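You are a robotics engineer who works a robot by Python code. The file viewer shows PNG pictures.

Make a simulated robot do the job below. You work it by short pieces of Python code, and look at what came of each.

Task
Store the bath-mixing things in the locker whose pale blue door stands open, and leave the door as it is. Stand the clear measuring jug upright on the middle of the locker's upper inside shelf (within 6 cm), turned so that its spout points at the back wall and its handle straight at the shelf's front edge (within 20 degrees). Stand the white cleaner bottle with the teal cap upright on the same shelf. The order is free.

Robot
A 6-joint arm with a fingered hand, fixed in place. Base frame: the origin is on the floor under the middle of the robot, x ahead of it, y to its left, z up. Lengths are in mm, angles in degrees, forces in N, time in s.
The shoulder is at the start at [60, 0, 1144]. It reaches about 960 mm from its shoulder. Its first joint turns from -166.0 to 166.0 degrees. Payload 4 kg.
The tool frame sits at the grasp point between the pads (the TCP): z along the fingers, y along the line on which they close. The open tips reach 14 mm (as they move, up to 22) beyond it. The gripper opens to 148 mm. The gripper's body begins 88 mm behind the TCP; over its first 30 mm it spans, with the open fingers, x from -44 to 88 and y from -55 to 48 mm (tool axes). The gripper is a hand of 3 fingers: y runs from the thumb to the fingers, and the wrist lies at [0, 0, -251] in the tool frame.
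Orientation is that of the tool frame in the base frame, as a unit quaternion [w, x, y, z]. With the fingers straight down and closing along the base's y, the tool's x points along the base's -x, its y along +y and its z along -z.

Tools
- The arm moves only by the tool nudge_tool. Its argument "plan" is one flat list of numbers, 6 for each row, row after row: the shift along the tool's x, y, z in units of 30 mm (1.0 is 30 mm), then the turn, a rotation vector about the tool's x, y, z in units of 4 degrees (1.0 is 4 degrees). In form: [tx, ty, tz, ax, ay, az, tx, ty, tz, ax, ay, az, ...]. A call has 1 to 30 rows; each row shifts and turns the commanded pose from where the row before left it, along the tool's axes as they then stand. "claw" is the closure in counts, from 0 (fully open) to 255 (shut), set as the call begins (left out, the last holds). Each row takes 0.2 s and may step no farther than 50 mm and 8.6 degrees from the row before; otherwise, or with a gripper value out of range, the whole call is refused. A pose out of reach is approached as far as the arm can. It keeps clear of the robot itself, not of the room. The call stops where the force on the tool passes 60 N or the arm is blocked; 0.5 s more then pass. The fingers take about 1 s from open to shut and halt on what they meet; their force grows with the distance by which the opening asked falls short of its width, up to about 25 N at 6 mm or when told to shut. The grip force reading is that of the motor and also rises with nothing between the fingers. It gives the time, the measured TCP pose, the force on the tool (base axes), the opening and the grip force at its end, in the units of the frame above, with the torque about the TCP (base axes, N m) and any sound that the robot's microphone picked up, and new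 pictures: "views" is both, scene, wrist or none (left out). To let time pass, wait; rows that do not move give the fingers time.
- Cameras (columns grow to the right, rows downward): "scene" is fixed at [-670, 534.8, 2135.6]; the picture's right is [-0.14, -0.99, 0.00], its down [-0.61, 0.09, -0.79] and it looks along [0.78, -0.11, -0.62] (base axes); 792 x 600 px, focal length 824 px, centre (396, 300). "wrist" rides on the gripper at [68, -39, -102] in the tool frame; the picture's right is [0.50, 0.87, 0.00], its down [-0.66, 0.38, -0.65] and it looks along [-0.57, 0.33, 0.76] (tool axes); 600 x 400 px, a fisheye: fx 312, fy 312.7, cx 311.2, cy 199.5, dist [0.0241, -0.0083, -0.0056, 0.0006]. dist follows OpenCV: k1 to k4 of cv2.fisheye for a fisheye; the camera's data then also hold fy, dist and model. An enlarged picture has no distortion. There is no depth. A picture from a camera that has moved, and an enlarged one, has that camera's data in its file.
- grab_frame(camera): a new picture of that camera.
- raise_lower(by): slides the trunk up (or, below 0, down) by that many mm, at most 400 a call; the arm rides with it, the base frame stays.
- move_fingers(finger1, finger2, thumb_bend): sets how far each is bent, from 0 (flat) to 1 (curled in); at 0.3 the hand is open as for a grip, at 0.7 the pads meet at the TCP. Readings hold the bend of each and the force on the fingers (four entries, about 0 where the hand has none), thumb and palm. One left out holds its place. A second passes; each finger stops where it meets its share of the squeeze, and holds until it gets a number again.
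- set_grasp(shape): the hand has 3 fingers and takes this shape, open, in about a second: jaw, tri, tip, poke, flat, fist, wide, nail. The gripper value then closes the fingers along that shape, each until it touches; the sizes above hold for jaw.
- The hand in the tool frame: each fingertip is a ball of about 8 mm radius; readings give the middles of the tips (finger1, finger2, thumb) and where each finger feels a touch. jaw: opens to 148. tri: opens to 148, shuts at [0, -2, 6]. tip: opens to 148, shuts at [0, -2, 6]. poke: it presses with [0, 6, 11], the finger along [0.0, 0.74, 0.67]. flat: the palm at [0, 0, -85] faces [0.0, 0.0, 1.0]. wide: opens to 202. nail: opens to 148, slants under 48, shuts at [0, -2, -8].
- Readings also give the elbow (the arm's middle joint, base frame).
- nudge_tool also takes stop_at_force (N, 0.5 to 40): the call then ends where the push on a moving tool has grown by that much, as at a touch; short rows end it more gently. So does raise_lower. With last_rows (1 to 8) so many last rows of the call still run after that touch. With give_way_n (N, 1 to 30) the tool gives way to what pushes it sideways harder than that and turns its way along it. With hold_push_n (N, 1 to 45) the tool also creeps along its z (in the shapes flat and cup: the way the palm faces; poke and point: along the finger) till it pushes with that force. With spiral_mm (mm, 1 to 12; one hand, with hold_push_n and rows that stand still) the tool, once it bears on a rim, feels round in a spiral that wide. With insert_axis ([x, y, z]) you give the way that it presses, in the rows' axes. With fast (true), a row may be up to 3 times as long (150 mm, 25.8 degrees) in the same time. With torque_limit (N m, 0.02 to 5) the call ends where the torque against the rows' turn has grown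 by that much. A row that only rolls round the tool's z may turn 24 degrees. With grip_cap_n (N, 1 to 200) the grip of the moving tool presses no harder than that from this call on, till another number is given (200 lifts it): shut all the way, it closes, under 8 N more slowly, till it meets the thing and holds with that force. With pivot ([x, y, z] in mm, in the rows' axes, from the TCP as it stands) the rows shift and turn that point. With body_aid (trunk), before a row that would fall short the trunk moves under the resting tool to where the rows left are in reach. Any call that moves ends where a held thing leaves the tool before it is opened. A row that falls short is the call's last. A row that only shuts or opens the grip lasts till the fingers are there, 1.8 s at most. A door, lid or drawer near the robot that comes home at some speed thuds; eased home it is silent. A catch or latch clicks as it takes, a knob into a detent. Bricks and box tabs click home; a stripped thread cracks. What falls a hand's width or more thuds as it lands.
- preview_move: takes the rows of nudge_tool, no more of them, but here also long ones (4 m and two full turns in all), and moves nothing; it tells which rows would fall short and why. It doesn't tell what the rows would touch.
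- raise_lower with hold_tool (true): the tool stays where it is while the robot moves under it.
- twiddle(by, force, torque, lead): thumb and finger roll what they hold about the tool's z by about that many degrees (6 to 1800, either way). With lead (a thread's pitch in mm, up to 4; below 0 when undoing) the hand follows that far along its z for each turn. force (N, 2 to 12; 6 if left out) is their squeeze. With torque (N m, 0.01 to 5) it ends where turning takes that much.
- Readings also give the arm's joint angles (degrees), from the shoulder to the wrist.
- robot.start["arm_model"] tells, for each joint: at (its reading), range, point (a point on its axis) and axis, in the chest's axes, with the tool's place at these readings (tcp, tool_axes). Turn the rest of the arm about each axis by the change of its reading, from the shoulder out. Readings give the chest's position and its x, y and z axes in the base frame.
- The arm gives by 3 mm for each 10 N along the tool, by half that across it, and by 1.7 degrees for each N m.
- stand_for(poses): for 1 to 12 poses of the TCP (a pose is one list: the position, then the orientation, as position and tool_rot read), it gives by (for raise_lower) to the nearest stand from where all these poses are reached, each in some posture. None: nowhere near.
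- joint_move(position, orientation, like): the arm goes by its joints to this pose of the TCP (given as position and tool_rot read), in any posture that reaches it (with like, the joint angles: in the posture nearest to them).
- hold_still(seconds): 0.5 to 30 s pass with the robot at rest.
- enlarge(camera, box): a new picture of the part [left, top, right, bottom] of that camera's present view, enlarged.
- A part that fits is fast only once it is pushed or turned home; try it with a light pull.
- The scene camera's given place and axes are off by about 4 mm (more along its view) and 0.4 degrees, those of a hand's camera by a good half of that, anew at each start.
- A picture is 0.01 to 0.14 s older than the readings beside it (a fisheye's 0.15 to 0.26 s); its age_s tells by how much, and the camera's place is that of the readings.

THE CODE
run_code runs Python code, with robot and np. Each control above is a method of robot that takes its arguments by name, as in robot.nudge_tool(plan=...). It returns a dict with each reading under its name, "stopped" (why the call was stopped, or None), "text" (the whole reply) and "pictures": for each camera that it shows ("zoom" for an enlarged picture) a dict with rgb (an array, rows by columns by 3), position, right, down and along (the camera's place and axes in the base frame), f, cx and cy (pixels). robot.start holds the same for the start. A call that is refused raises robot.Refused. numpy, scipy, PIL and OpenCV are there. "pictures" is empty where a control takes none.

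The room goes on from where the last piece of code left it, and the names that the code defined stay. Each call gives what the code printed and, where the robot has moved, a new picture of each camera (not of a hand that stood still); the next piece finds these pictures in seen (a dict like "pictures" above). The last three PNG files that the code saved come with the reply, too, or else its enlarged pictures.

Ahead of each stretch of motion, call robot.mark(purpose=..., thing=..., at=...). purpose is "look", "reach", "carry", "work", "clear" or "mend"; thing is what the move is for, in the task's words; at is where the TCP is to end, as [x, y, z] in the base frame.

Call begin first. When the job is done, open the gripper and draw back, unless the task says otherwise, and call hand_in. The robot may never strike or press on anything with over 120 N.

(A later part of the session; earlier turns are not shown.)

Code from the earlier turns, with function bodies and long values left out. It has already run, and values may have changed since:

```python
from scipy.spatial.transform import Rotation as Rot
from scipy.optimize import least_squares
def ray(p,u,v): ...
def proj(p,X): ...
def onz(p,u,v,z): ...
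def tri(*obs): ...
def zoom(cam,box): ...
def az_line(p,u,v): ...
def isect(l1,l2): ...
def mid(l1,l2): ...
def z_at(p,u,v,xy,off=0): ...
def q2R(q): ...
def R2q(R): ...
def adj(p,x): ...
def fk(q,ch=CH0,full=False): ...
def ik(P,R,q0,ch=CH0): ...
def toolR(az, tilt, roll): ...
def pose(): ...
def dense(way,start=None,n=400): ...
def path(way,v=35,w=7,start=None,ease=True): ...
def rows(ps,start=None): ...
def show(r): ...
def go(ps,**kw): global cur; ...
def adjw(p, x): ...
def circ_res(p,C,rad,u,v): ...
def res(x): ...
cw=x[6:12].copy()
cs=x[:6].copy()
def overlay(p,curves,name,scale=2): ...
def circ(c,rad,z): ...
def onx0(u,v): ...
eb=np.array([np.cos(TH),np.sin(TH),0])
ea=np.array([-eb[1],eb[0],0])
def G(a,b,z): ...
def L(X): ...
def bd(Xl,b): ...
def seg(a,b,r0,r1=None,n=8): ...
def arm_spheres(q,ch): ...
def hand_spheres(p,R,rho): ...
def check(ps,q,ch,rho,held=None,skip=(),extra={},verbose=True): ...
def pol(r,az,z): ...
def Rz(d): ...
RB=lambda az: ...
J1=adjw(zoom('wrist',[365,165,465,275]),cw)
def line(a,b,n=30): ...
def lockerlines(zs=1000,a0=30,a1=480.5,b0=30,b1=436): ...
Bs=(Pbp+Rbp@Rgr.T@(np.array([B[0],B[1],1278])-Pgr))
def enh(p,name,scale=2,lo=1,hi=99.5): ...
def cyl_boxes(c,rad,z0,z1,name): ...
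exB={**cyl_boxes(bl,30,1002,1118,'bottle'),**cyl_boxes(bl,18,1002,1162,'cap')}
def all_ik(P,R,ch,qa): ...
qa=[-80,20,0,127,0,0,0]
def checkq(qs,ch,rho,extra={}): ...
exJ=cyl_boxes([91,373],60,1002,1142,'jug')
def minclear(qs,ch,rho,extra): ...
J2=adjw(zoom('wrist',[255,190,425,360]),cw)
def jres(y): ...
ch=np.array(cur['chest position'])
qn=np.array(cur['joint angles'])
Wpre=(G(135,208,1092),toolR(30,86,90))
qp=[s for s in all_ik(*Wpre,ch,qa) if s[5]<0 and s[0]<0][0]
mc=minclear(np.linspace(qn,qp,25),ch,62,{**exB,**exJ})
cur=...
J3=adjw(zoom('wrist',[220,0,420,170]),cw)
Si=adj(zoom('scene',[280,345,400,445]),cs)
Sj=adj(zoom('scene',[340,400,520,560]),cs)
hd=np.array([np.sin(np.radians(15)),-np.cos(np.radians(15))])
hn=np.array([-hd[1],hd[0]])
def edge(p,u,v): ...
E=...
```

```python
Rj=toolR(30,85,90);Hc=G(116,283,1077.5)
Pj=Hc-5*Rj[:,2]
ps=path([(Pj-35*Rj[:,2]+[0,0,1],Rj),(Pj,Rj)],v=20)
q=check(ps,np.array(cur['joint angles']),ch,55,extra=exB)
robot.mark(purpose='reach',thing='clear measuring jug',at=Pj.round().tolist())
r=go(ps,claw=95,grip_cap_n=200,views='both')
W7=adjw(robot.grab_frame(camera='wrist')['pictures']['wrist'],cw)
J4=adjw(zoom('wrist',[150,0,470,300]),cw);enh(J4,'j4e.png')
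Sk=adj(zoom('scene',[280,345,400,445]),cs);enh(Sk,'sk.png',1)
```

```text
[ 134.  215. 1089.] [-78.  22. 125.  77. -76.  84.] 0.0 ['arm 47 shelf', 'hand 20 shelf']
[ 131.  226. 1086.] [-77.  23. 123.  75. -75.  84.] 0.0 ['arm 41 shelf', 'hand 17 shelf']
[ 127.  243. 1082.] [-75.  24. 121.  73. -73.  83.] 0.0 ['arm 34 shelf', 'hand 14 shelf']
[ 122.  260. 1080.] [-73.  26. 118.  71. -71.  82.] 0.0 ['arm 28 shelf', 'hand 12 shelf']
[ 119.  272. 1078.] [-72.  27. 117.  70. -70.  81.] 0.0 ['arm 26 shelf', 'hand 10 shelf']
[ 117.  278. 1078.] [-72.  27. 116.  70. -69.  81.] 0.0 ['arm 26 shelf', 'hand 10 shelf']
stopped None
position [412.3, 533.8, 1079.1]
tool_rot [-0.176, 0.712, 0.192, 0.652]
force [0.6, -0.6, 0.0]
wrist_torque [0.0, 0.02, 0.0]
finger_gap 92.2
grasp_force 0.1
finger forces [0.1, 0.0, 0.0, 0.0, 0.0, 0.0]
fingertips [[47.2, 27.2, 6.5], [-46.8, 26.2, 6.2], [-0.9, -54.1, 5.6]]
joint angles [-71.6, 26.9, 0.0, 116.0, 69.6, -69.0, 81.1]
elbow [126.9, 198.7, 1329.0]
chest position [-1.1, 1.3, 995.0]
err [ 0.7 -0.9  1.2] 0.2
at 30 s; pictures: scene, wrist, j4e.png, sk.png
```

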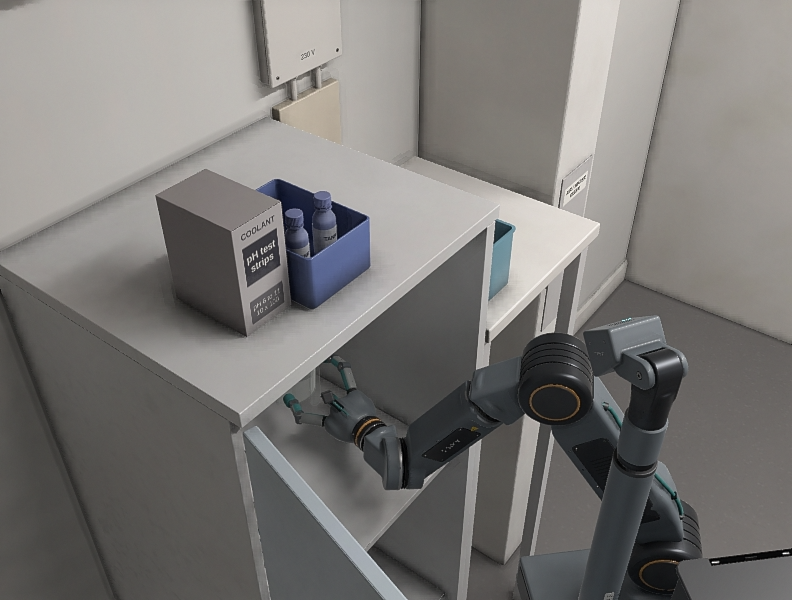

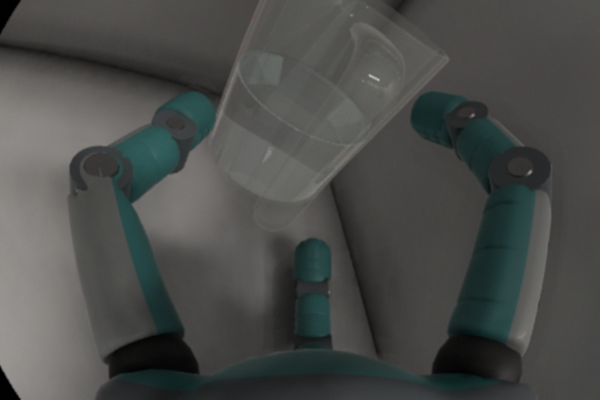

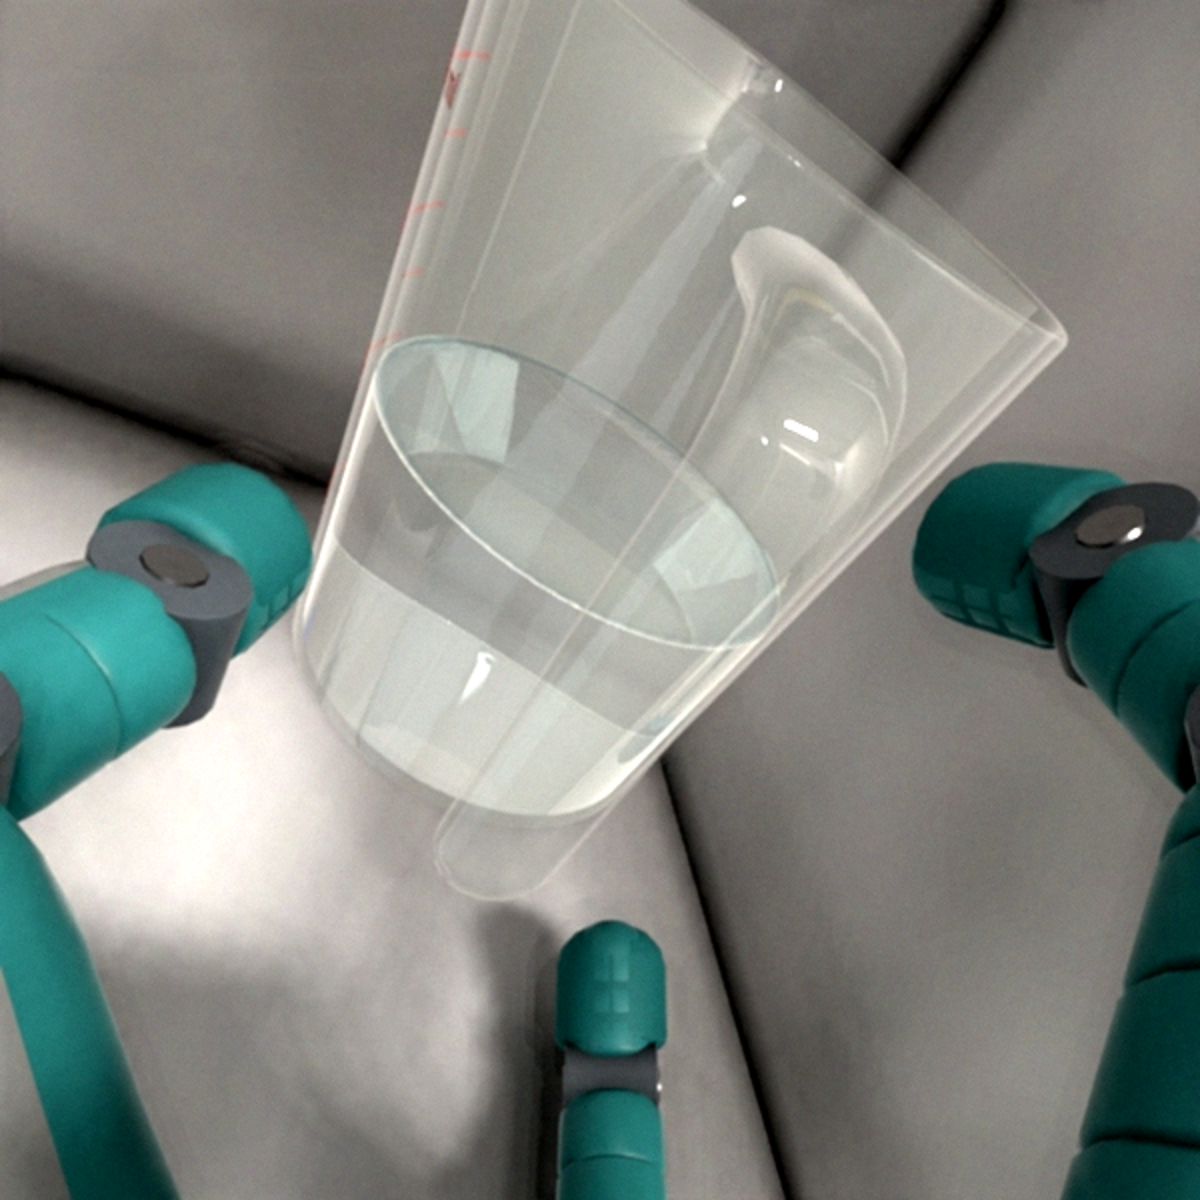

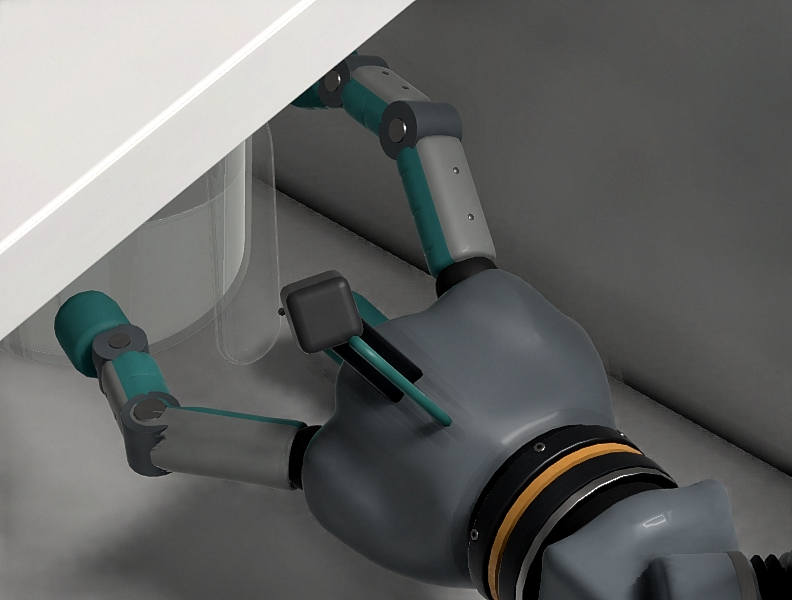

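```python
E['J4']=(J4,[(220,415),(272,335),(312,277),(350,215),(272,442),(300,410),(425,262),(442,230)])
rowsE=[]
for k,(p,pts) in E.items():
    for u,v in pts:
        n,off,z=edge(p,u,v)
        if k=='J4':print(k,(u,v),np.degrees(np.arctan2(n[1],n[0])).round(1),off.round(1),z.round())
        if z<1122: rowsE.append((n,off,{'J4':1,'J3':.7,'J2':.5,'J1':.5,'Si':.3}[k]))
def hres(y):
    return [w*(off-(n@y[:2]+np.sign(off)*np.hypot(y[2]*(n@hn),y[3]*(n@hd)))) for n,off,w in rowsE]
s=least_squares(hres,[0,0,10,7]);print(s.x,np.round(s.fun,1))
P,R=pose()
for z in(1031,1045,1078,1112,1125): print(z,(R.T@(G(116+s.x[0],283+s.x[1],z)-P)).round(1))
print('tip',L(tri((J4,240,448),(J3,178,553))[0]),z_at(J4,240,448,G(116,283,0)[:2]))
```

```text
J4 (220, 415) 29.4 11.9 1043.0
J4 (272, 335) 29.3 12.0 1082.0
J4 (312, 277) 29.6 11.6 1104.0
J4 (350, 215) 29.3 12.1 1122.0
J4 (272, 442) 39.7 -7.6 1047.0
J4 (300, 410) 39.9 -7.9 1066.0
J4 (425, 262) 40.0 -8.1 1124.0
J4 (442, 230) 39.1 -6.5 1131.0
[-0.32  2.39 10.69 -0.  ] [-0.8 -0.  -0.2 -0.4 -0.5  0.9 -0.8 -1.3 -0.   0.8  0.1 -0.6 -1.1 -0.9 -0.5 -0.7 -0.7 -1.3  0.7  0.8  0.3  0.8  0.9  0.5]
1031 [-47.3  -1.4  11.4]
1045 [-33.3  -1.4  10.2]
1078 [-0.5 -1.4  7.3]
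1112 [33.4 -1.4  4.3]
1125 [46.4 -1.4  3.2]
tip [ 109.15  291.92 1022.2 ] 1034.7020730353786
at 30 s; pictures: none, as the robot has not moved
```

```python
P,R=pose();Pt=P+R@np.array([0,-0.5,3.])
robot.mark(purpose='reach',thing='clear measuring jug',at=Pt.round().tolist())
r=go([(P+R@np.array([0,-0.25,1.5]),R),(Pt,R)],claw=120)
r=robot.move_fingers(finger1=0.55,finger2=0.55,thumb_bend=0.8);cur=r;print(r['text'])
```

```text
stopped None
position [413.9, 536.0, 1079.7]
tool_rot [-0.175, 0.712, 0.192, 0.652]
force [0.7, 0.7, 0.0]
wrist_torque [0.0, 0.0, 0.03]
finger_gap 75.9
grasp_force 0.1
finger forces [0.0, 0.1, 0.0, 0.0, 0.0, 0.0]
fingertips [[38.5, 23.3, 5.0], [-39.2, 22.8, 5.1], [-0.4, -45.6, 6.7]]
joint angles [-71.4, 27.1, 0.0, 115.5, 69.3, -68.7, 80.9]
elbow [126.4, 200.1, 1325.5]
chest position [-1.1, 1.3, 995.0]
err [-0.7  0.3  0.9] 0.11
t: 32.2
position: [413.7, 535.7, 1079.7]
tool_rot: [-0.175, 0.712, 0.192, 0.652]
force: [0.0, -0.6, 0.0]
mean force: [-0.42, 0.32, 0.31]
wrist_torque: [-0.07, 0.02, -0.03]
finger_gap: 28.1
grasp_force: 15.9
shape: fingers
bend: [0.54, 0.53, 0.7]
finger forces: [7.3, 10.0, 0.0, 0.0, 14.5, 0.0]
fingertips: [[32.1, 20.7, 6.4], [-31.4, 21.8, 6.6], [-0.2, -9.7, 6.3]]
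touch: [[33.7, 17.3, -0.4], [-31.0, 17.0, 6.3], [-0.3, -4.6, 3.2]]
joint angles: [-71.4, 27.1, 0.0, 115.5, 69.4, -68.6, 80.6]
elbow: [127.3, 203.9, 1326.3]
trunk travel left (down, up): [-427.0, 163.0]
chest position: [-1.1, 1.3, 995.0]
chest axes: [[1.0, 0.0, 0.0002], [0.0, 1.0, -0.0013], [-0.0002, 0.0013, 1.0]]
at 32 s; pictures: scene, wrist
```

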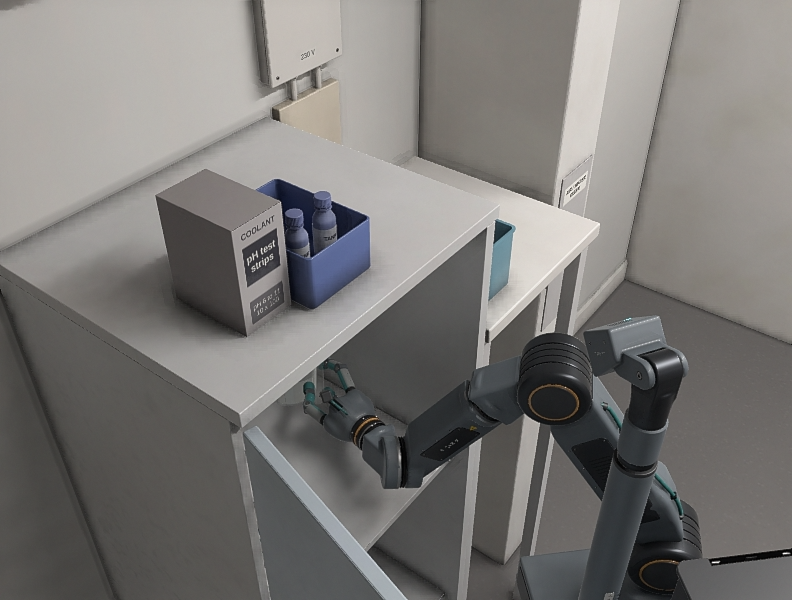

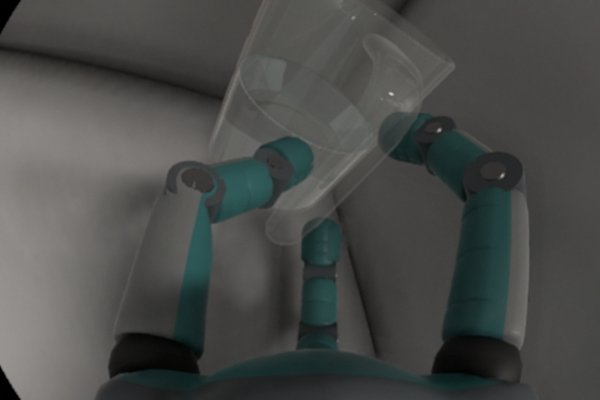

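```python
r=robot.move_fingers(finger1=0.6,finger2=0.6,thumb_bend=0.9);cur=r;print(r['text'])
```

```text
t: 33.2
position: [414.4, 535.6, 1079.6]
tool_rot: [-0.174, 0.712, 0.19, 0.653]
force: [1.6, -1.2, 0.6]
mean force: [1.04, -0.71, 0.23]
wrist_torque: [-0.01, 0.0, -0.12]
finger_gap: 26.0
grasp_force: 15.4
shape: fingers
bend: [0.54, 0.53, 0.69]
finger forces: [7.1, 9.1, 0.0, 0.0, 15.2, 0.1]
fingertips: [[28.7, 23.0, 8.3], [-30.4, 24.6, 8.3], [-0.1, -6.3, 3.3]]
touch: [[33.9, 20.1, -0.9], [-31.3, 19.6, 5.1], [-0.3, -1.4, 0.0]]
joint angles: [-71.4, 27.2, 0.0, 115.4, 69.7, -68.7, 80.6]
elbow: [127.5, 199.3, 1327.9]
trunk travel left (down, up): [-427.0, 163.0]
chest position: [-0.9, 1.2, 995.0]
chest axes: [[1.0, -0.0001, 0.0], [0.0001, 1.0, -0.0012], [0.0, 0.0012, 1.0]]
at 33 s; pictures: scene, wrist
```

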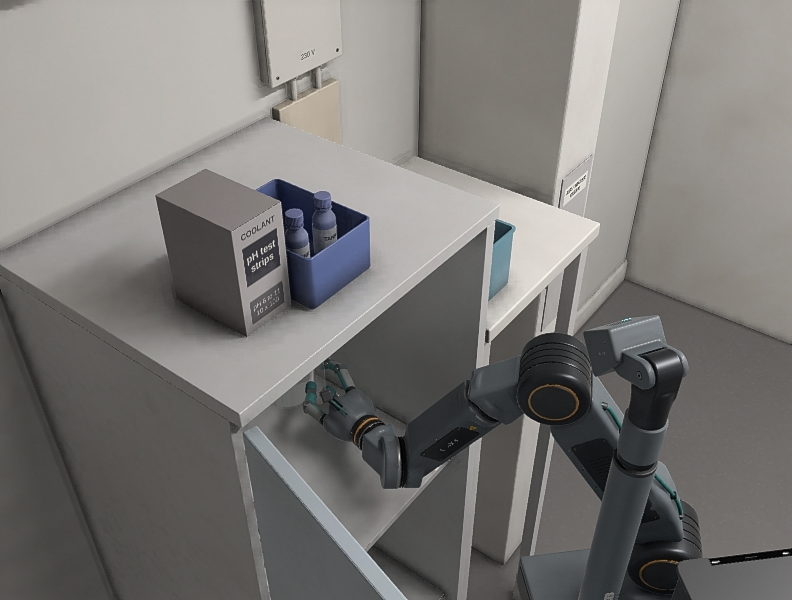

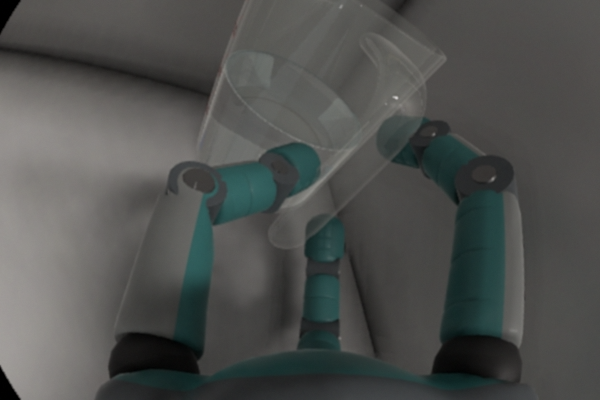

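```python
W8=adjw(seen['wrist'],cw)
P,R=pose();Pq,Rq=P.copy(),R.copy()
ps=[(P+da*ea+db*eb+[0,0,dz],R) for da,db,dz in[(0,-0.5,2),(1,-2,5),(3,-5,8),(6,-9,11),(9,-13,13),(10,-15,14)]]
robot.mark(purpose='carry',thing='clear measuring jug',at=ps[-1][0].round().tolist())
r=go(ps+[ps[-1]]*2,views='both');print(r['text'])
W9=adjw(robot.grab_frame(camera='wrist')['pictures']['wrist'],cw)
```

```text
stopped None
position [397.1, 532.4, 1092.4]
tool_rot [-0.175, 0.712, 0.193, 0.652]
force [1.4, 1.0, -3.7]
wrist_torque [-0.07, 0.07, -0.06]
finger_gap 21.6
grasp_force 12.6
finger forces [6.1, 7.2, 0.0, 0.0, 12.3, 0.1]
fingertips [[28.0, 21.0, 8.1], [-28.5, 21.7, 8.1], [-0.6, -3.1, 1.8]]
joint angles [-73.5, 24.7, 0.0, 116.4, 72.4, -68.8, 78.5]
elbow [117.5, 191.4, 1331.1]
chest position [-0.9, 1.5, 994.9]
err [ 0.4  0.4 -1.2] 0.38
t: 35.1
position: [397.1, 532.4, 1092.4]
tool_rot: [-0.175, 0.712, 0.193, 0.652]
force: [1.4, 1.0, -3.7]
mean force: [0.8, -0.12, -3.12]
wrist_torque: [-0.07, 0.07, -0.06]
finger_gap: 21.6
grasp_force: 12.6
shape: fingers
bend: [0.55, 0.54, 0.71]
finger forces: [6.1, 7.2, 0.0, 0.0, 12.3, 0.1]
fingertips: [[28.0, 21.0, 8.1], [-28.5, 21.7, 8.1], [-0.6, -3.1, 1.8]]
touch: [[32.4, 18.9, -1.6], [-33.4, 18.6, 1.5], [-0.2, -0.7, -3.7]]
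joint angles: [-73.5, 24.7, 0.0, 116.4, 72.4, -68.8, 78.5]
elbow: [117.5, 191.4, 1331.1]
joints allow a turn about the tool's z of: [90.0, -250.0]
trunk travel left (down, up): [-427.0, 163.0]
chest position: [-0.9, 1.5, 994.9]
chest axes: [[1.0, 0.0, 0.0], [0.0, 1.0, -0.0015], [0.0, 0.0015, 1.0]]
at 35 s; pictures: scene, wrist
```

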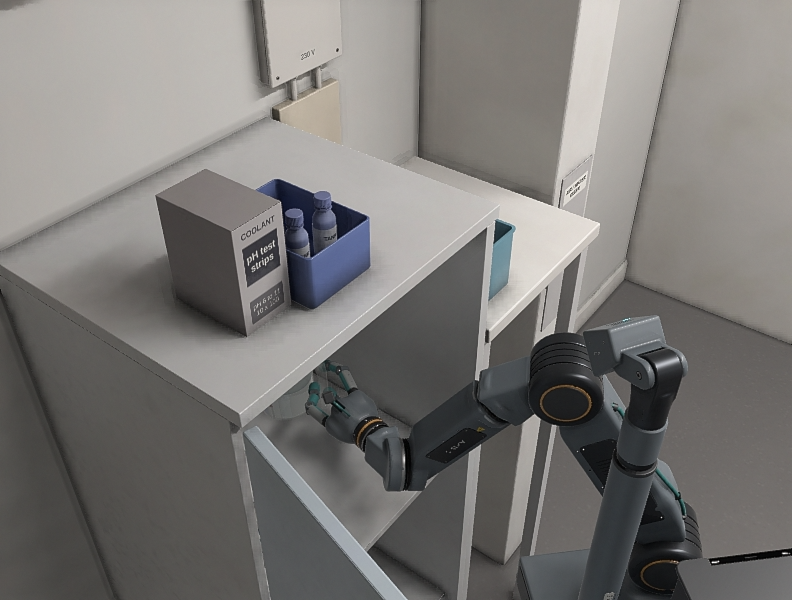

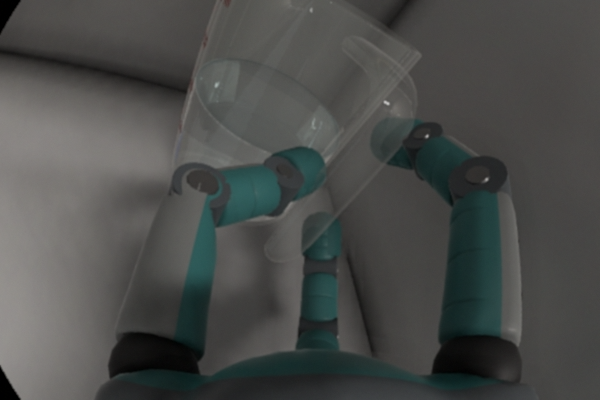

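```python
J5=adjw(zoom('wrist',[150,0,470,300]),cw);enh(J5,'j5e.png')
Sl=adj(zoom('scene',[250,345,370,445]),cs);enh(Sl,'sl.png',1)
```

```text
at 35 s; pictures: j5e.png, sl.png
```

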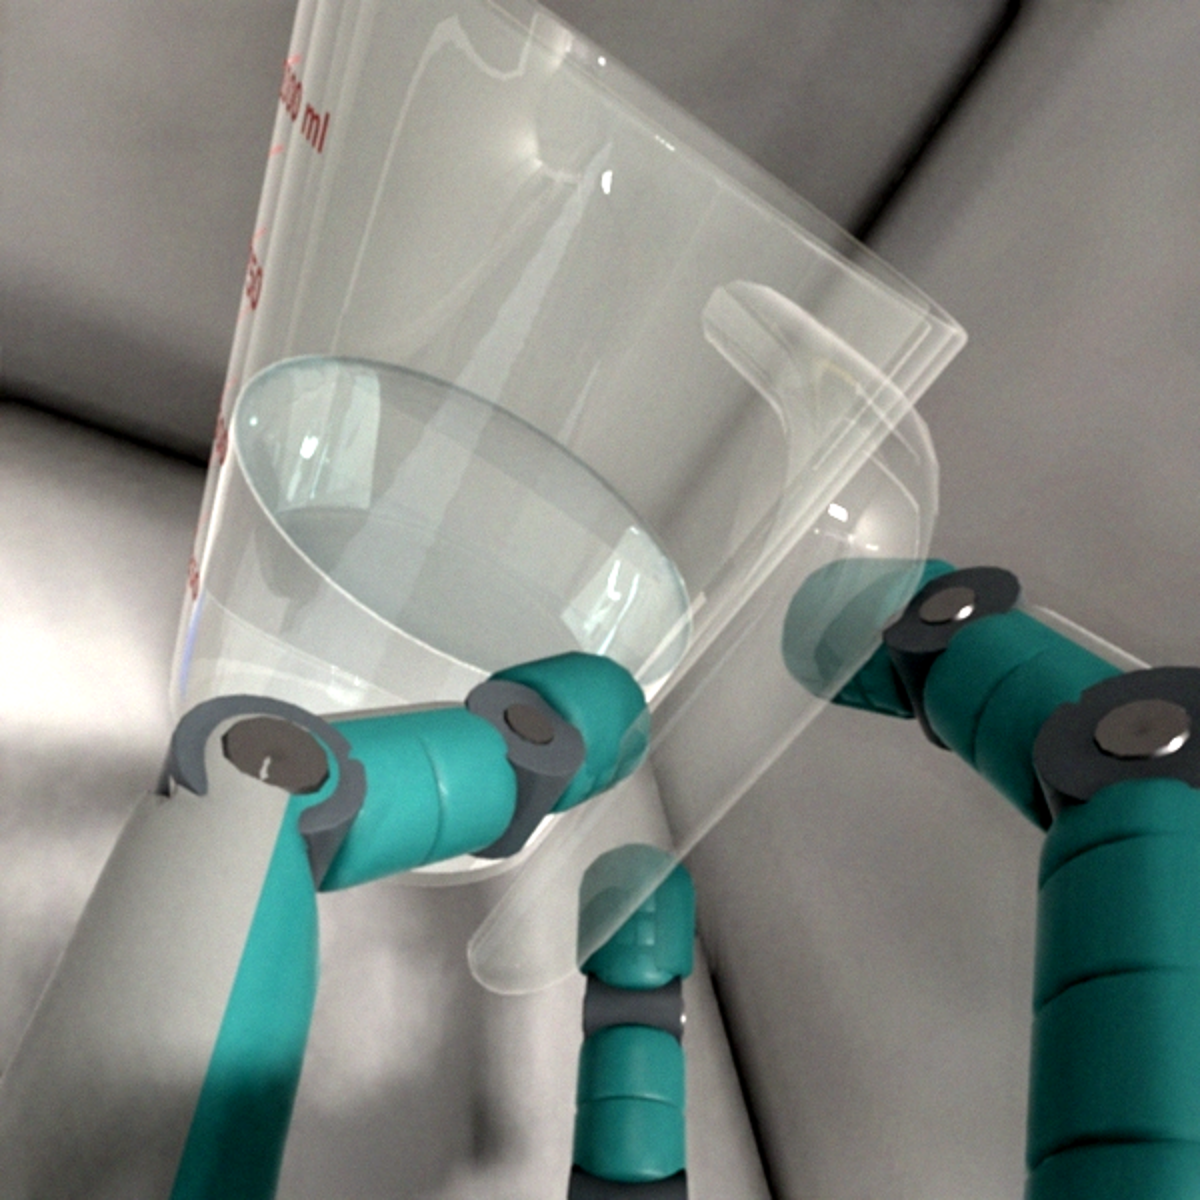

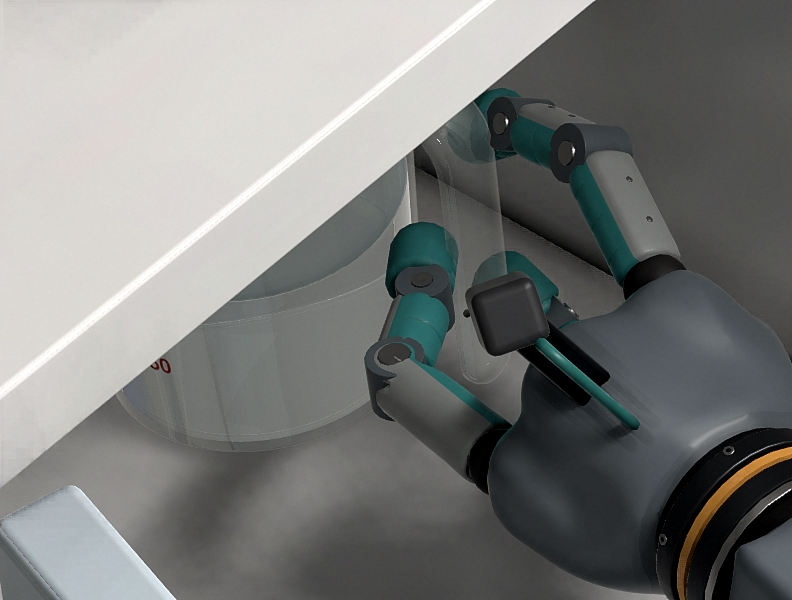

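```python
def jug_frame(y):
    a,b,z,head,ta,tb=y
    h=np.radians(head);xh=np.sin(h)*ea-np.cos(h)*eb;M=np.c_[xh,np.cross([0,0,1],xh),[0,0,1]]
    T=Rot.from_rotvec(np.radians(ta)*ea+np.radians(tb)*eb).as_matrix()
    return G(a,b,z),T@M
R0J,R1J,HJ=49.6,58.9,143.
def sil_res(p,u,v,C,M):
    o,d=ray(p,u,v);o=M.T@(o-C);d=M.T@d
    t=-(o[:2]@d[:2])/(d[:2]@d[:2]);X=o+t*d
    return np.linalg.norm(X[:2])-(R0J+(R1J-R0J)*X[2]/HJ)
def ring_res(p,u,v,C,M,z,rad):
    o,d=ray(p,u,v);o=M.T@(o-C);d=M.T@d
    X=o+d*(z-o[2])/d[2];n=X[:2]/np.linalg.norm(X[:2]);tg=np.array([-n[1],n[0],0]);m=np.cross(tg,d);m/=np.linalg.norm(m)
    return (np.linalg.norm(X[:2])-rad)*abs(m[:2]@n)
def pt_res(p,u,v,X):
    o,d=ray(p,u,v);e=(X-o)-((X-o)@d)*d;return [e@p['right'],e@p['down']]
def fitjug(sil,base,rim,pts,y0,prior=None):
    def f(y):
        C,M=jug_frame(y);r=[sil_res(p,u,v,C,M)*w for p,u,v,w in sil]+[ring_res(p,u,v,C,M,1,R0J-.5)*w for p,u,v,w in base]+[ring_res(p,u,v,C,M,HJ,R1J-.5)*w for p,u,v,w in rim]
        for p,u,v,X,w in pts: r+=list(np.array(pt_res(p,u,v,C+M@np.array(X)))*w)
        if prior is not None: r+=prior(y)
        return r
    s=least_squares(f,y0);print('a b z heading tilt_a tilt_b',s.x,'res',np.round(s.fun,1));return s.x
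TIP=[88,0,27];ROOT=[58,0,128]
y=fitjug([(J5,150,0,1),(J5,117,175,1),(J5,87,340,1),(J5,478,176,1),(J5,415,240,1),(J5,350,308,1),(Sl,414,160,.6),(Sl,417,220,.6)],
  [(J5,215,442,1)]+[(Sl,u,v,.6) for u,v in[(122,405),(170,440),(240,451),(310,440),(365,410)]],[(J5,482,165,1),(J5,400,103,.5)],
  [(J5,250,495,TIP,.7),(Sl,484,384,TIP,.5),(J5,362,152,ROOT,.3)],[130,350,1005,-10,0,0])
C,M=jug_frame(y);print('tilt',np.degrees(np.arccos(M[2,2])),'lowest',C[2]-R0J*np.sin(np.arccos(M[2,2])),'axis',M[:,2]@ea,M[:,2]@eb,'handle',L(C+M@[88,0,75]),'TCP',L(pose()[0]))
```

```text
a b z heading tilt_a tilt_b [ 125.    347.39 1005.2    -4.18    5.16    0.02] res [-1.3 -0.8 -0.5  1.6 -1.4 -4.6  1.5  1.1 -0.9 -0.   0.   0.   0.3 -0.1  0.7  0.  -0.5 -2.5 -1.5 -1.7  1.3  2.1]
tilt 5.159974696794766 lowest 1000.7347753856492 axis -0.00032295727286714735 0.08993628000320884 handle [ 118.57  266.72 1087.78] TCP [ 125.98  266.31 1092.4 ]
at 35 s; pictures: none, as the robot has not moved
```

```python
P,R=pose()
tgt=(P+45*ea-36*eb+[0,0,-2],Rz(5)@R)
ps=path([tgt],v=8,w=2)
check(ps[-1:],np.array(cur['joint angles']),ch,35,extra=exB)
robot.mark(purpose='carry',thing='clear measuring jug',at=tgt[0].round().tolist())
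r=go(ps+[ps[-1]]*2,views='both');print(r['mean force'],r['touch'])
J6=adjw(zoom('wrist',[150,0,470,300]),cw);enh(J6,'j6e.png')
Sm=adj(zoom('scene',[250,355,370,455]),cs);enh(Sm,'sm.png',1)
```

```text
[ 171.  230. 1090.] [-79.  23. 121.  72. -71.  81.] 0.0 ['arm 48 shelf', 'hand 29 shelf']
stopped None
position [338.4, 538.0, 1091.7]
tool_rot [-0.204, 0.704, 0.223, 0.643]
force [0.6, -0.3, -1.7]
wrist_torque [-0.03, -0.06, -0.11]
finger_gap 21.0
grasp_force 12.9
finger forces [5.5, 7.6, 0.1, 0.0, 12.3, 0.0]
fingertips [[25.5, 21.2, 8.1], [-28.5, 21.7, 8.1], [-0.6, -3.1, 1.8]]
joint angles [-79.4, 22.5, 0.0, 121.2, 72.7, -71.1, 81.5]
elbow [93.8, 183.5, 1343.1]
chest position [-1.1, 1.3, 995.0]
err [-1.4 -0.6  1.3] 0.2
[0.98, -0.14, -2.74] [[33.5, 19.1, -1.8], [-33.3, 19.2, 1.1], [-0.2, -1.4, -5.2]]
at 38 s; pictures: scene, wrist, j6e.png, sm.png
```

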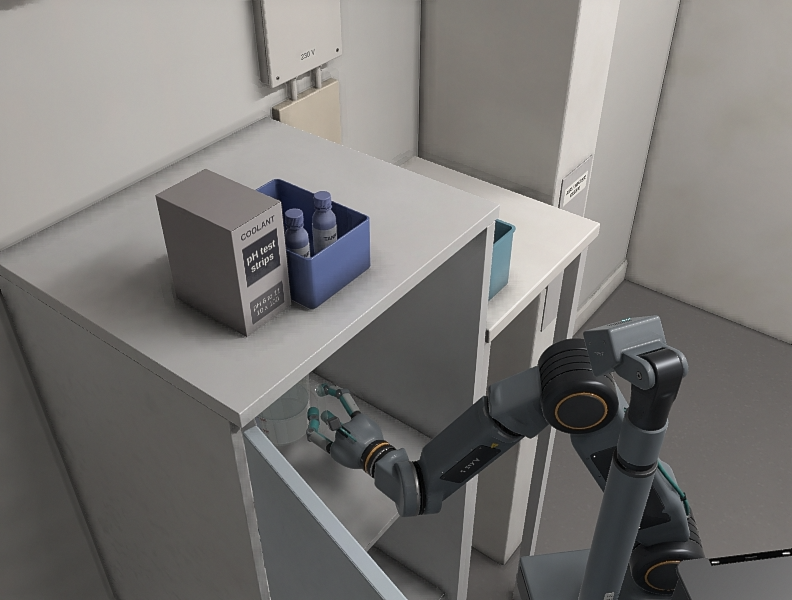

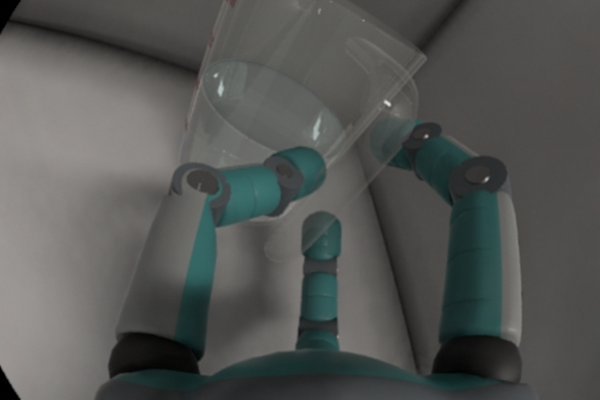

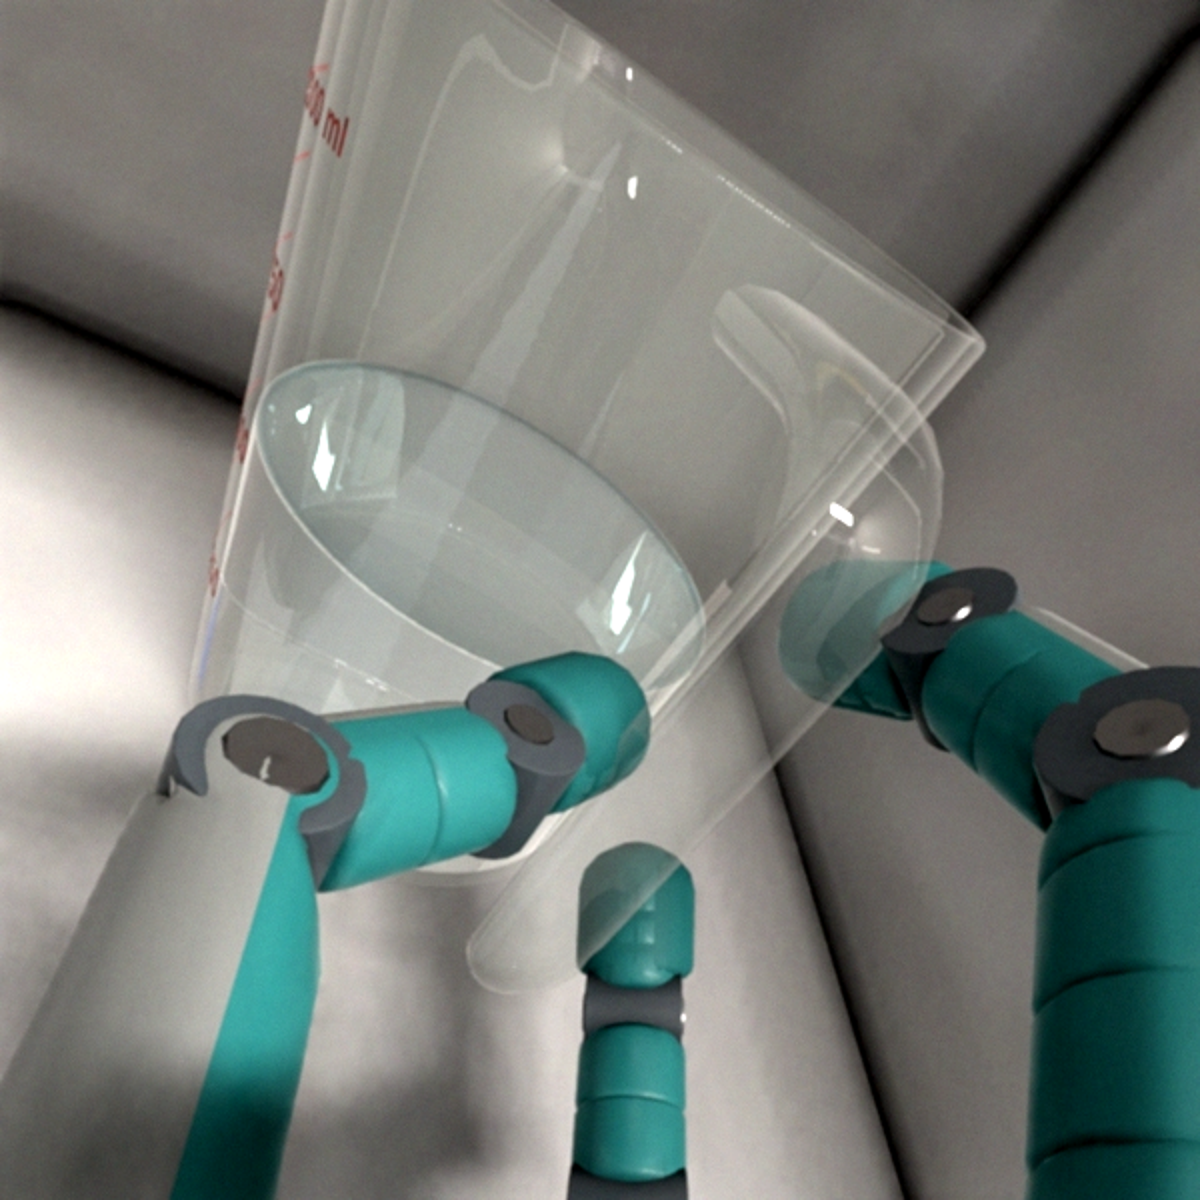

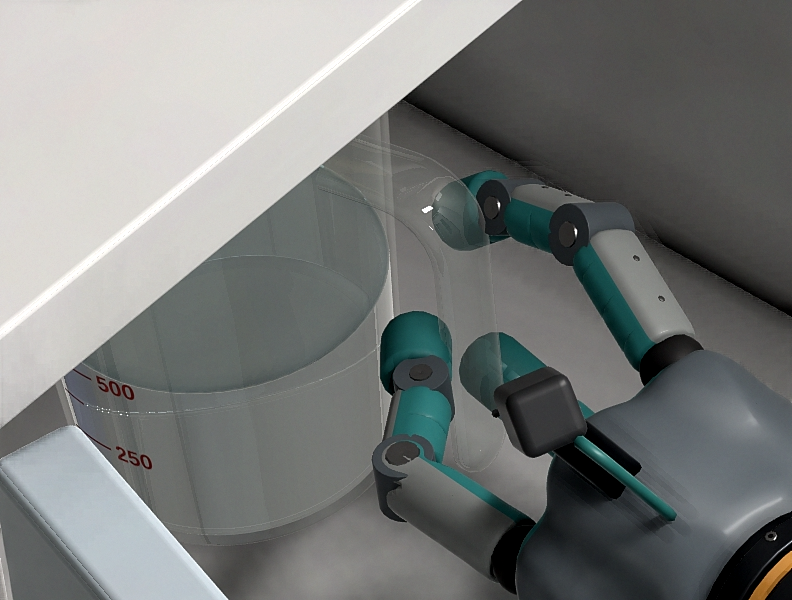

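```python
y=fitjug([(J6,164,0,1),(J6,128,190,1),(J6,96,340,1),(J6,489,181,1),(J6,430,236,1),(Sm,388,130,.6),(Sm,395,290,.6),(Sm,63,375,.6)],
  [(J6,220,442,1)]+[(Sm,u,v,.6) for u,v in[(180,541),(230,546),(290,538),(340,518),(375,492)]],[(J6,493,171,1),(J6,400,95,.5)],
  [(J6,250,495,TIP,.7),(Sm,478,472,TIP,.5),(J6,367,155,ROOT,.3)],[170,310,1005,-7,4,0])
C,M=jug_frame(y);P,R=pose();print('TCP',L(P),'handle',L(C+M@[88,0,75]))
dyaw=-(0-y[3])*0.8   # heading + means handle to the left; Rz(+) lowers the heading
Rt=Rz(dyaw)@R
hand_rel=R.T@(C+M@[88,0,75]-P)
Pt=G(255,239-88,0)-Rt@hand_rel;Pt[2]=P[2]-1
print(dyaw,L(Pt))
ps=path([(Pt,Rt)],v=9,w=2)
check(ps[-4:],np.array(cur['joint angles']),ch,33,extra=exB,skip=('shelf',))
```

```text
a b z heading tilt_a tilt_b [ 174.54  307.35 1004.93   -5.71    5.05   -0.52] res [-0.6 -0.7  0.6  0.8 -2.6  0.8 -0.7 -1.2 -1.7 -0.7 -0.5  0.   0.5  0.6  0.5 -0.2 -0.4 -1.9 -1.1 -1.   1.6  1.7]
TCP [ 171.56  228.9  1091.7 ] handle [ 166.5   226.73 1087.42]
-4.567824438079032 [ 259.88  153.56 1090.7 ]
[ 246.  165. 1091.] [-94.  24. 118.  95. -83.  78.] 0.0 ['arm 68 bottle3', 'hand 28 bottle']
[ 253.  160. 1091.] [-96.  25. 117.  97. -84.  78.] 0.0 ['arm 67 bottle3', 'hand 21 bottle']
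[ 258.  156. 1091.] [-96.  25. 117.  98. -84.  78.] 0.0 ['arm 67 bottle3', 'hand 16 bottle']
[ 260.  154. 1091.] [-97.  25. 117.  99. -85.  78.] 0.0 ['arm 67 bottle3', 'hand 14 bottle']
at 38 s; pictures: none, as the robot has not moved
```

```python
Rt=Rz(-3)@R
Pt=G(251,241-88,0)-Rt@hand_rel;Pt[2]=P[2]-1.5
Pd=Pt.copy();Pd[2]=1079.3
ps=path([(Pt,Rt)],v=9,w=2)+[(Pt+(Pd-Pt)*f,Rt) for f in(.25,.55,.8,1,1,1)]
check(ps[-7:-2],np.array(cur['joint angles']),ch,33,extra=exB)
robot.mark(purpose='carry',thing='clear measuring jug',at=Pd.round().tolist())
r=go(ps,views='both');print(r['mean force'],r.get('touch'))
J7=adjw(zoom('wrist',[150,0,470,300]),cw);enh(J7,'j7e.png')
Sn=adj(zoom('scene',[235,385,375,495]),cs);enh(Sn,'sn.png',1)
```

```text
[ 256.  155. 1090.] [-96.  24. 118.  96. -83.  79.] 0.0 ['arm 56 shelf', 'hand 18 bottle']
[ 256.  155. 1087.] [-96.  24. 119.  96. -83.  79.] 0.0 ['arm 53 shelf', 'hand 18 bottle']
[ 256.  155. 1084.] [-96.  25. 119.  96. -84.  80.] 0.0 ['arm 50 shelf', 'hand 18 bottle']
[ 256.  155. 1081.] [-96.  25. 119.  95. -84.  80.] 0.0 ['arm 47 shelf', 'hand 18 bottle']
[ 256.  155. 1079.] [-96.  25. 119.  95. -84.  81.] 0.0 ['arm 45 shelf', 'hand 18 bottle']
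stopped None
position [227.5, 545.1, 1080.9]
tool_rot [-0.188, 0.707, 0.206, 0.65]
force [1.3, -2.4, 4.0]
wrist_torque [-0.03, -0.03, -0.1]
finger_gap 17.7
grasp_force 11.4
finger forces [5.3, 7.3, 0.1, 0.1, 10.4, 0.0]
fingertips [[26.2, 19.2, 7.8], [-27.9, 21.6, 6.8], [-0.7, -0.2, 0.7]]
joint angles [-96.1, 25.1, 0.0, 119.3, 95.2, -84.2, 80.7]
elbow [38.9, 198.8, 1334.4]
chest position [-1.5, 0.8, 995.1]
err [ 0.7 -0.3  1.6] 0.42
[0.8, -2.61, 3.43] [[38.9, 19.6, -11.0], [-31.6, 18.1, 0.2], [-1.0, 0.0, -6.8]]
at 42 s; pictures: scene, wrist, j7e.png, sn.png
```

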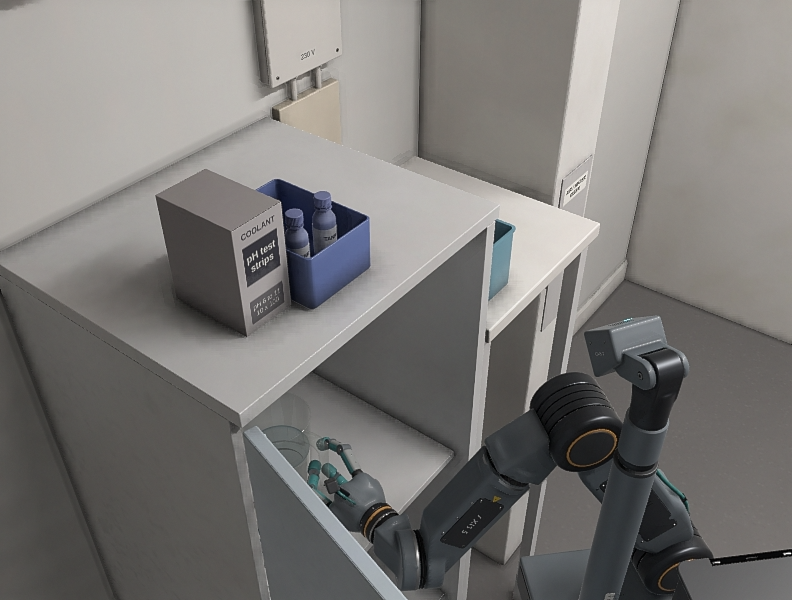

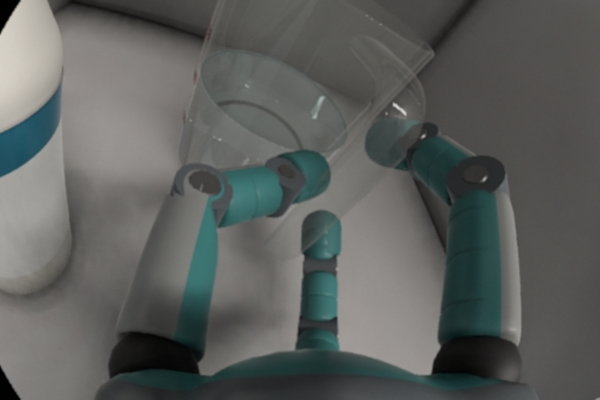

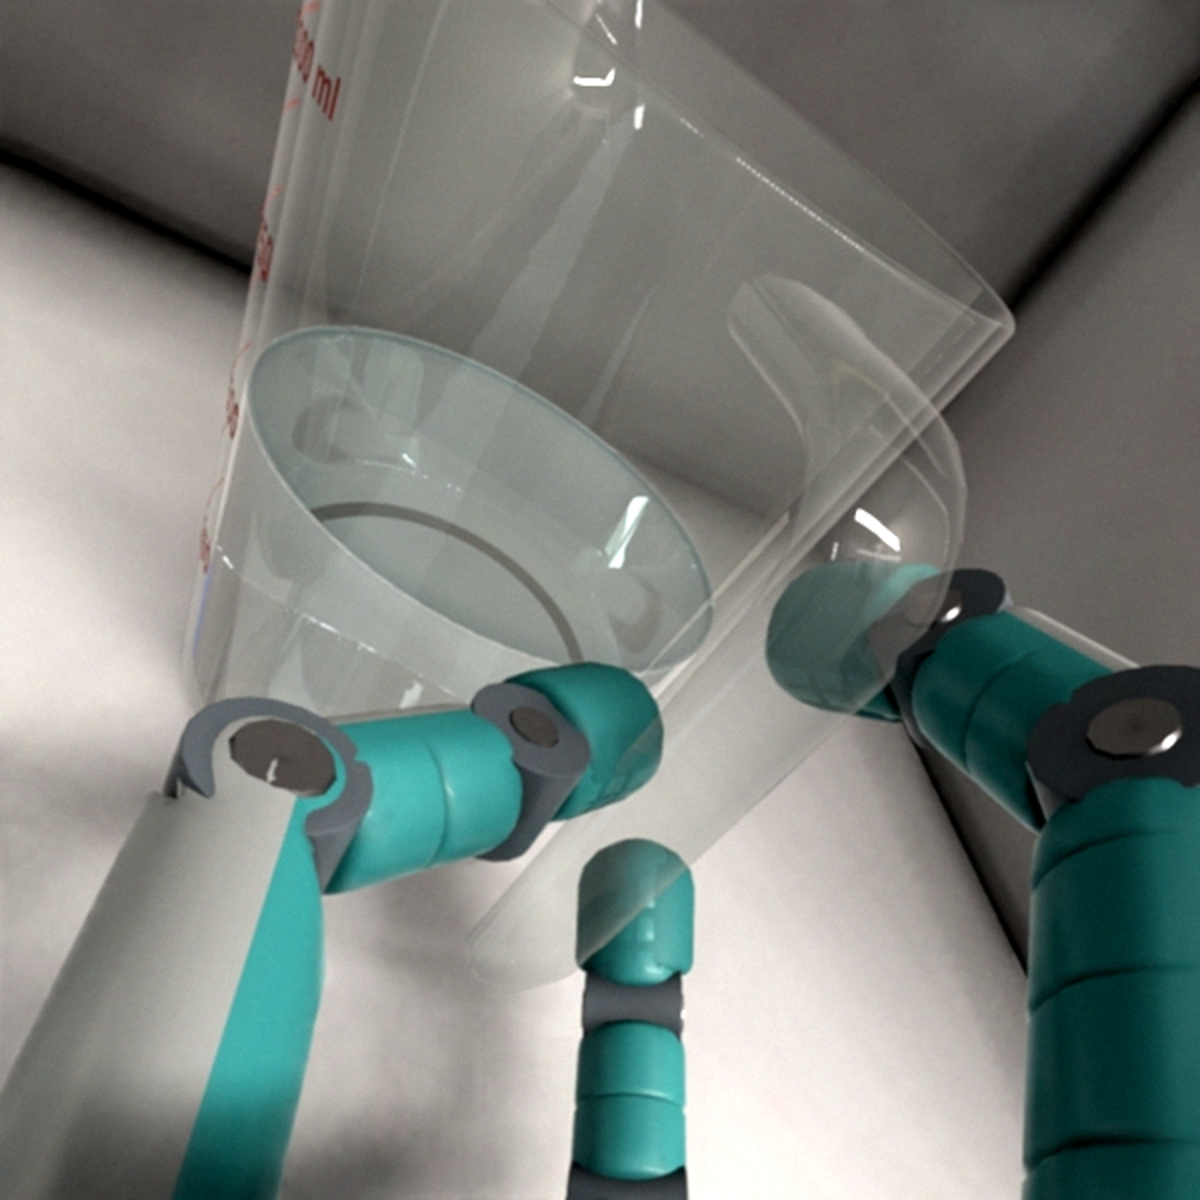

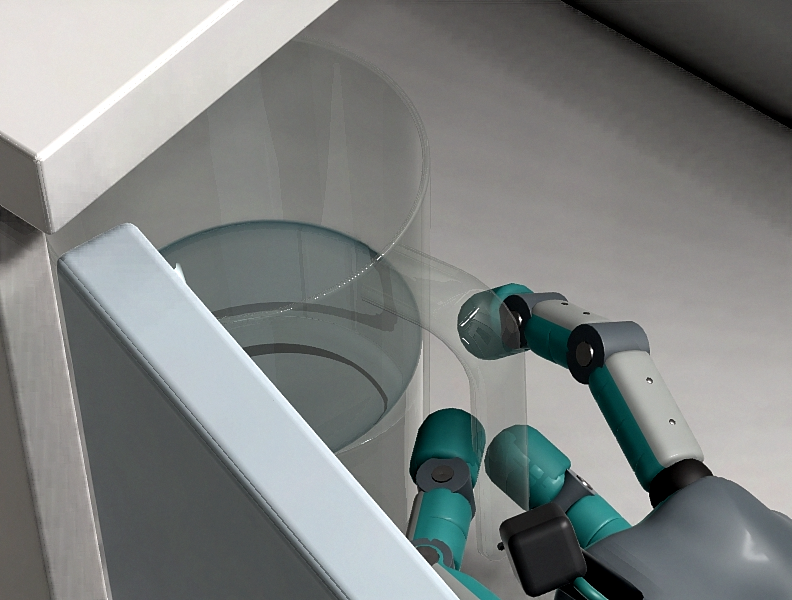

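```python
y=fitjug([(J7,152,0,1),(J7,120,170,1),(J7,91,325,1),(J7,502,171,1),(J7,440,225,1),(Sn,431,190,.6),(Sn,423,400,.6)],
  [],[(J7,507,162,1),(J7,420,113,.5),(J7,335,0,.5),(Sn,428,170,.6),(Sn,395,243,.6),(Sn,315,298,.6),(Sn,370,70,.6)],
  [(J7,255,495,TIP,.7),(J7,375,152,ROOT,.3),(Sn,385,275,ROOT,.3)],[250,240,1002,-3,0,0],prior=lambda y:[(y[2]-1002)*.5])
C,M=jug_frame(y);P,R=pose()
print('handle in tool',R.T@(C+M@[88,0,75]-P))
W10=adjw(seen['wrist'],cw)
overlay(W10,[circ(Bs,28,1003),circ(Bs,28,1087),circ(Bs,28,1099)]+lockerlines(1002,32,488,30,442),'o.png')
```

```text
a b z heading tilt_a tilt_b [ 256.97  237.24 1001.32   -6.59    0.75   -0.33] res [-1.  -0.6  0.   0.3 -2.8  1.  -1.1  0.4  0.3  0.7  0.8  0.4 -0.3  0.2 -0.6 -2.5  2.   1.8  0.5  0.7 -0.3]
handle in tool [-3.65  8.8  -2.78]
at 42 s; pictures: o.png
```

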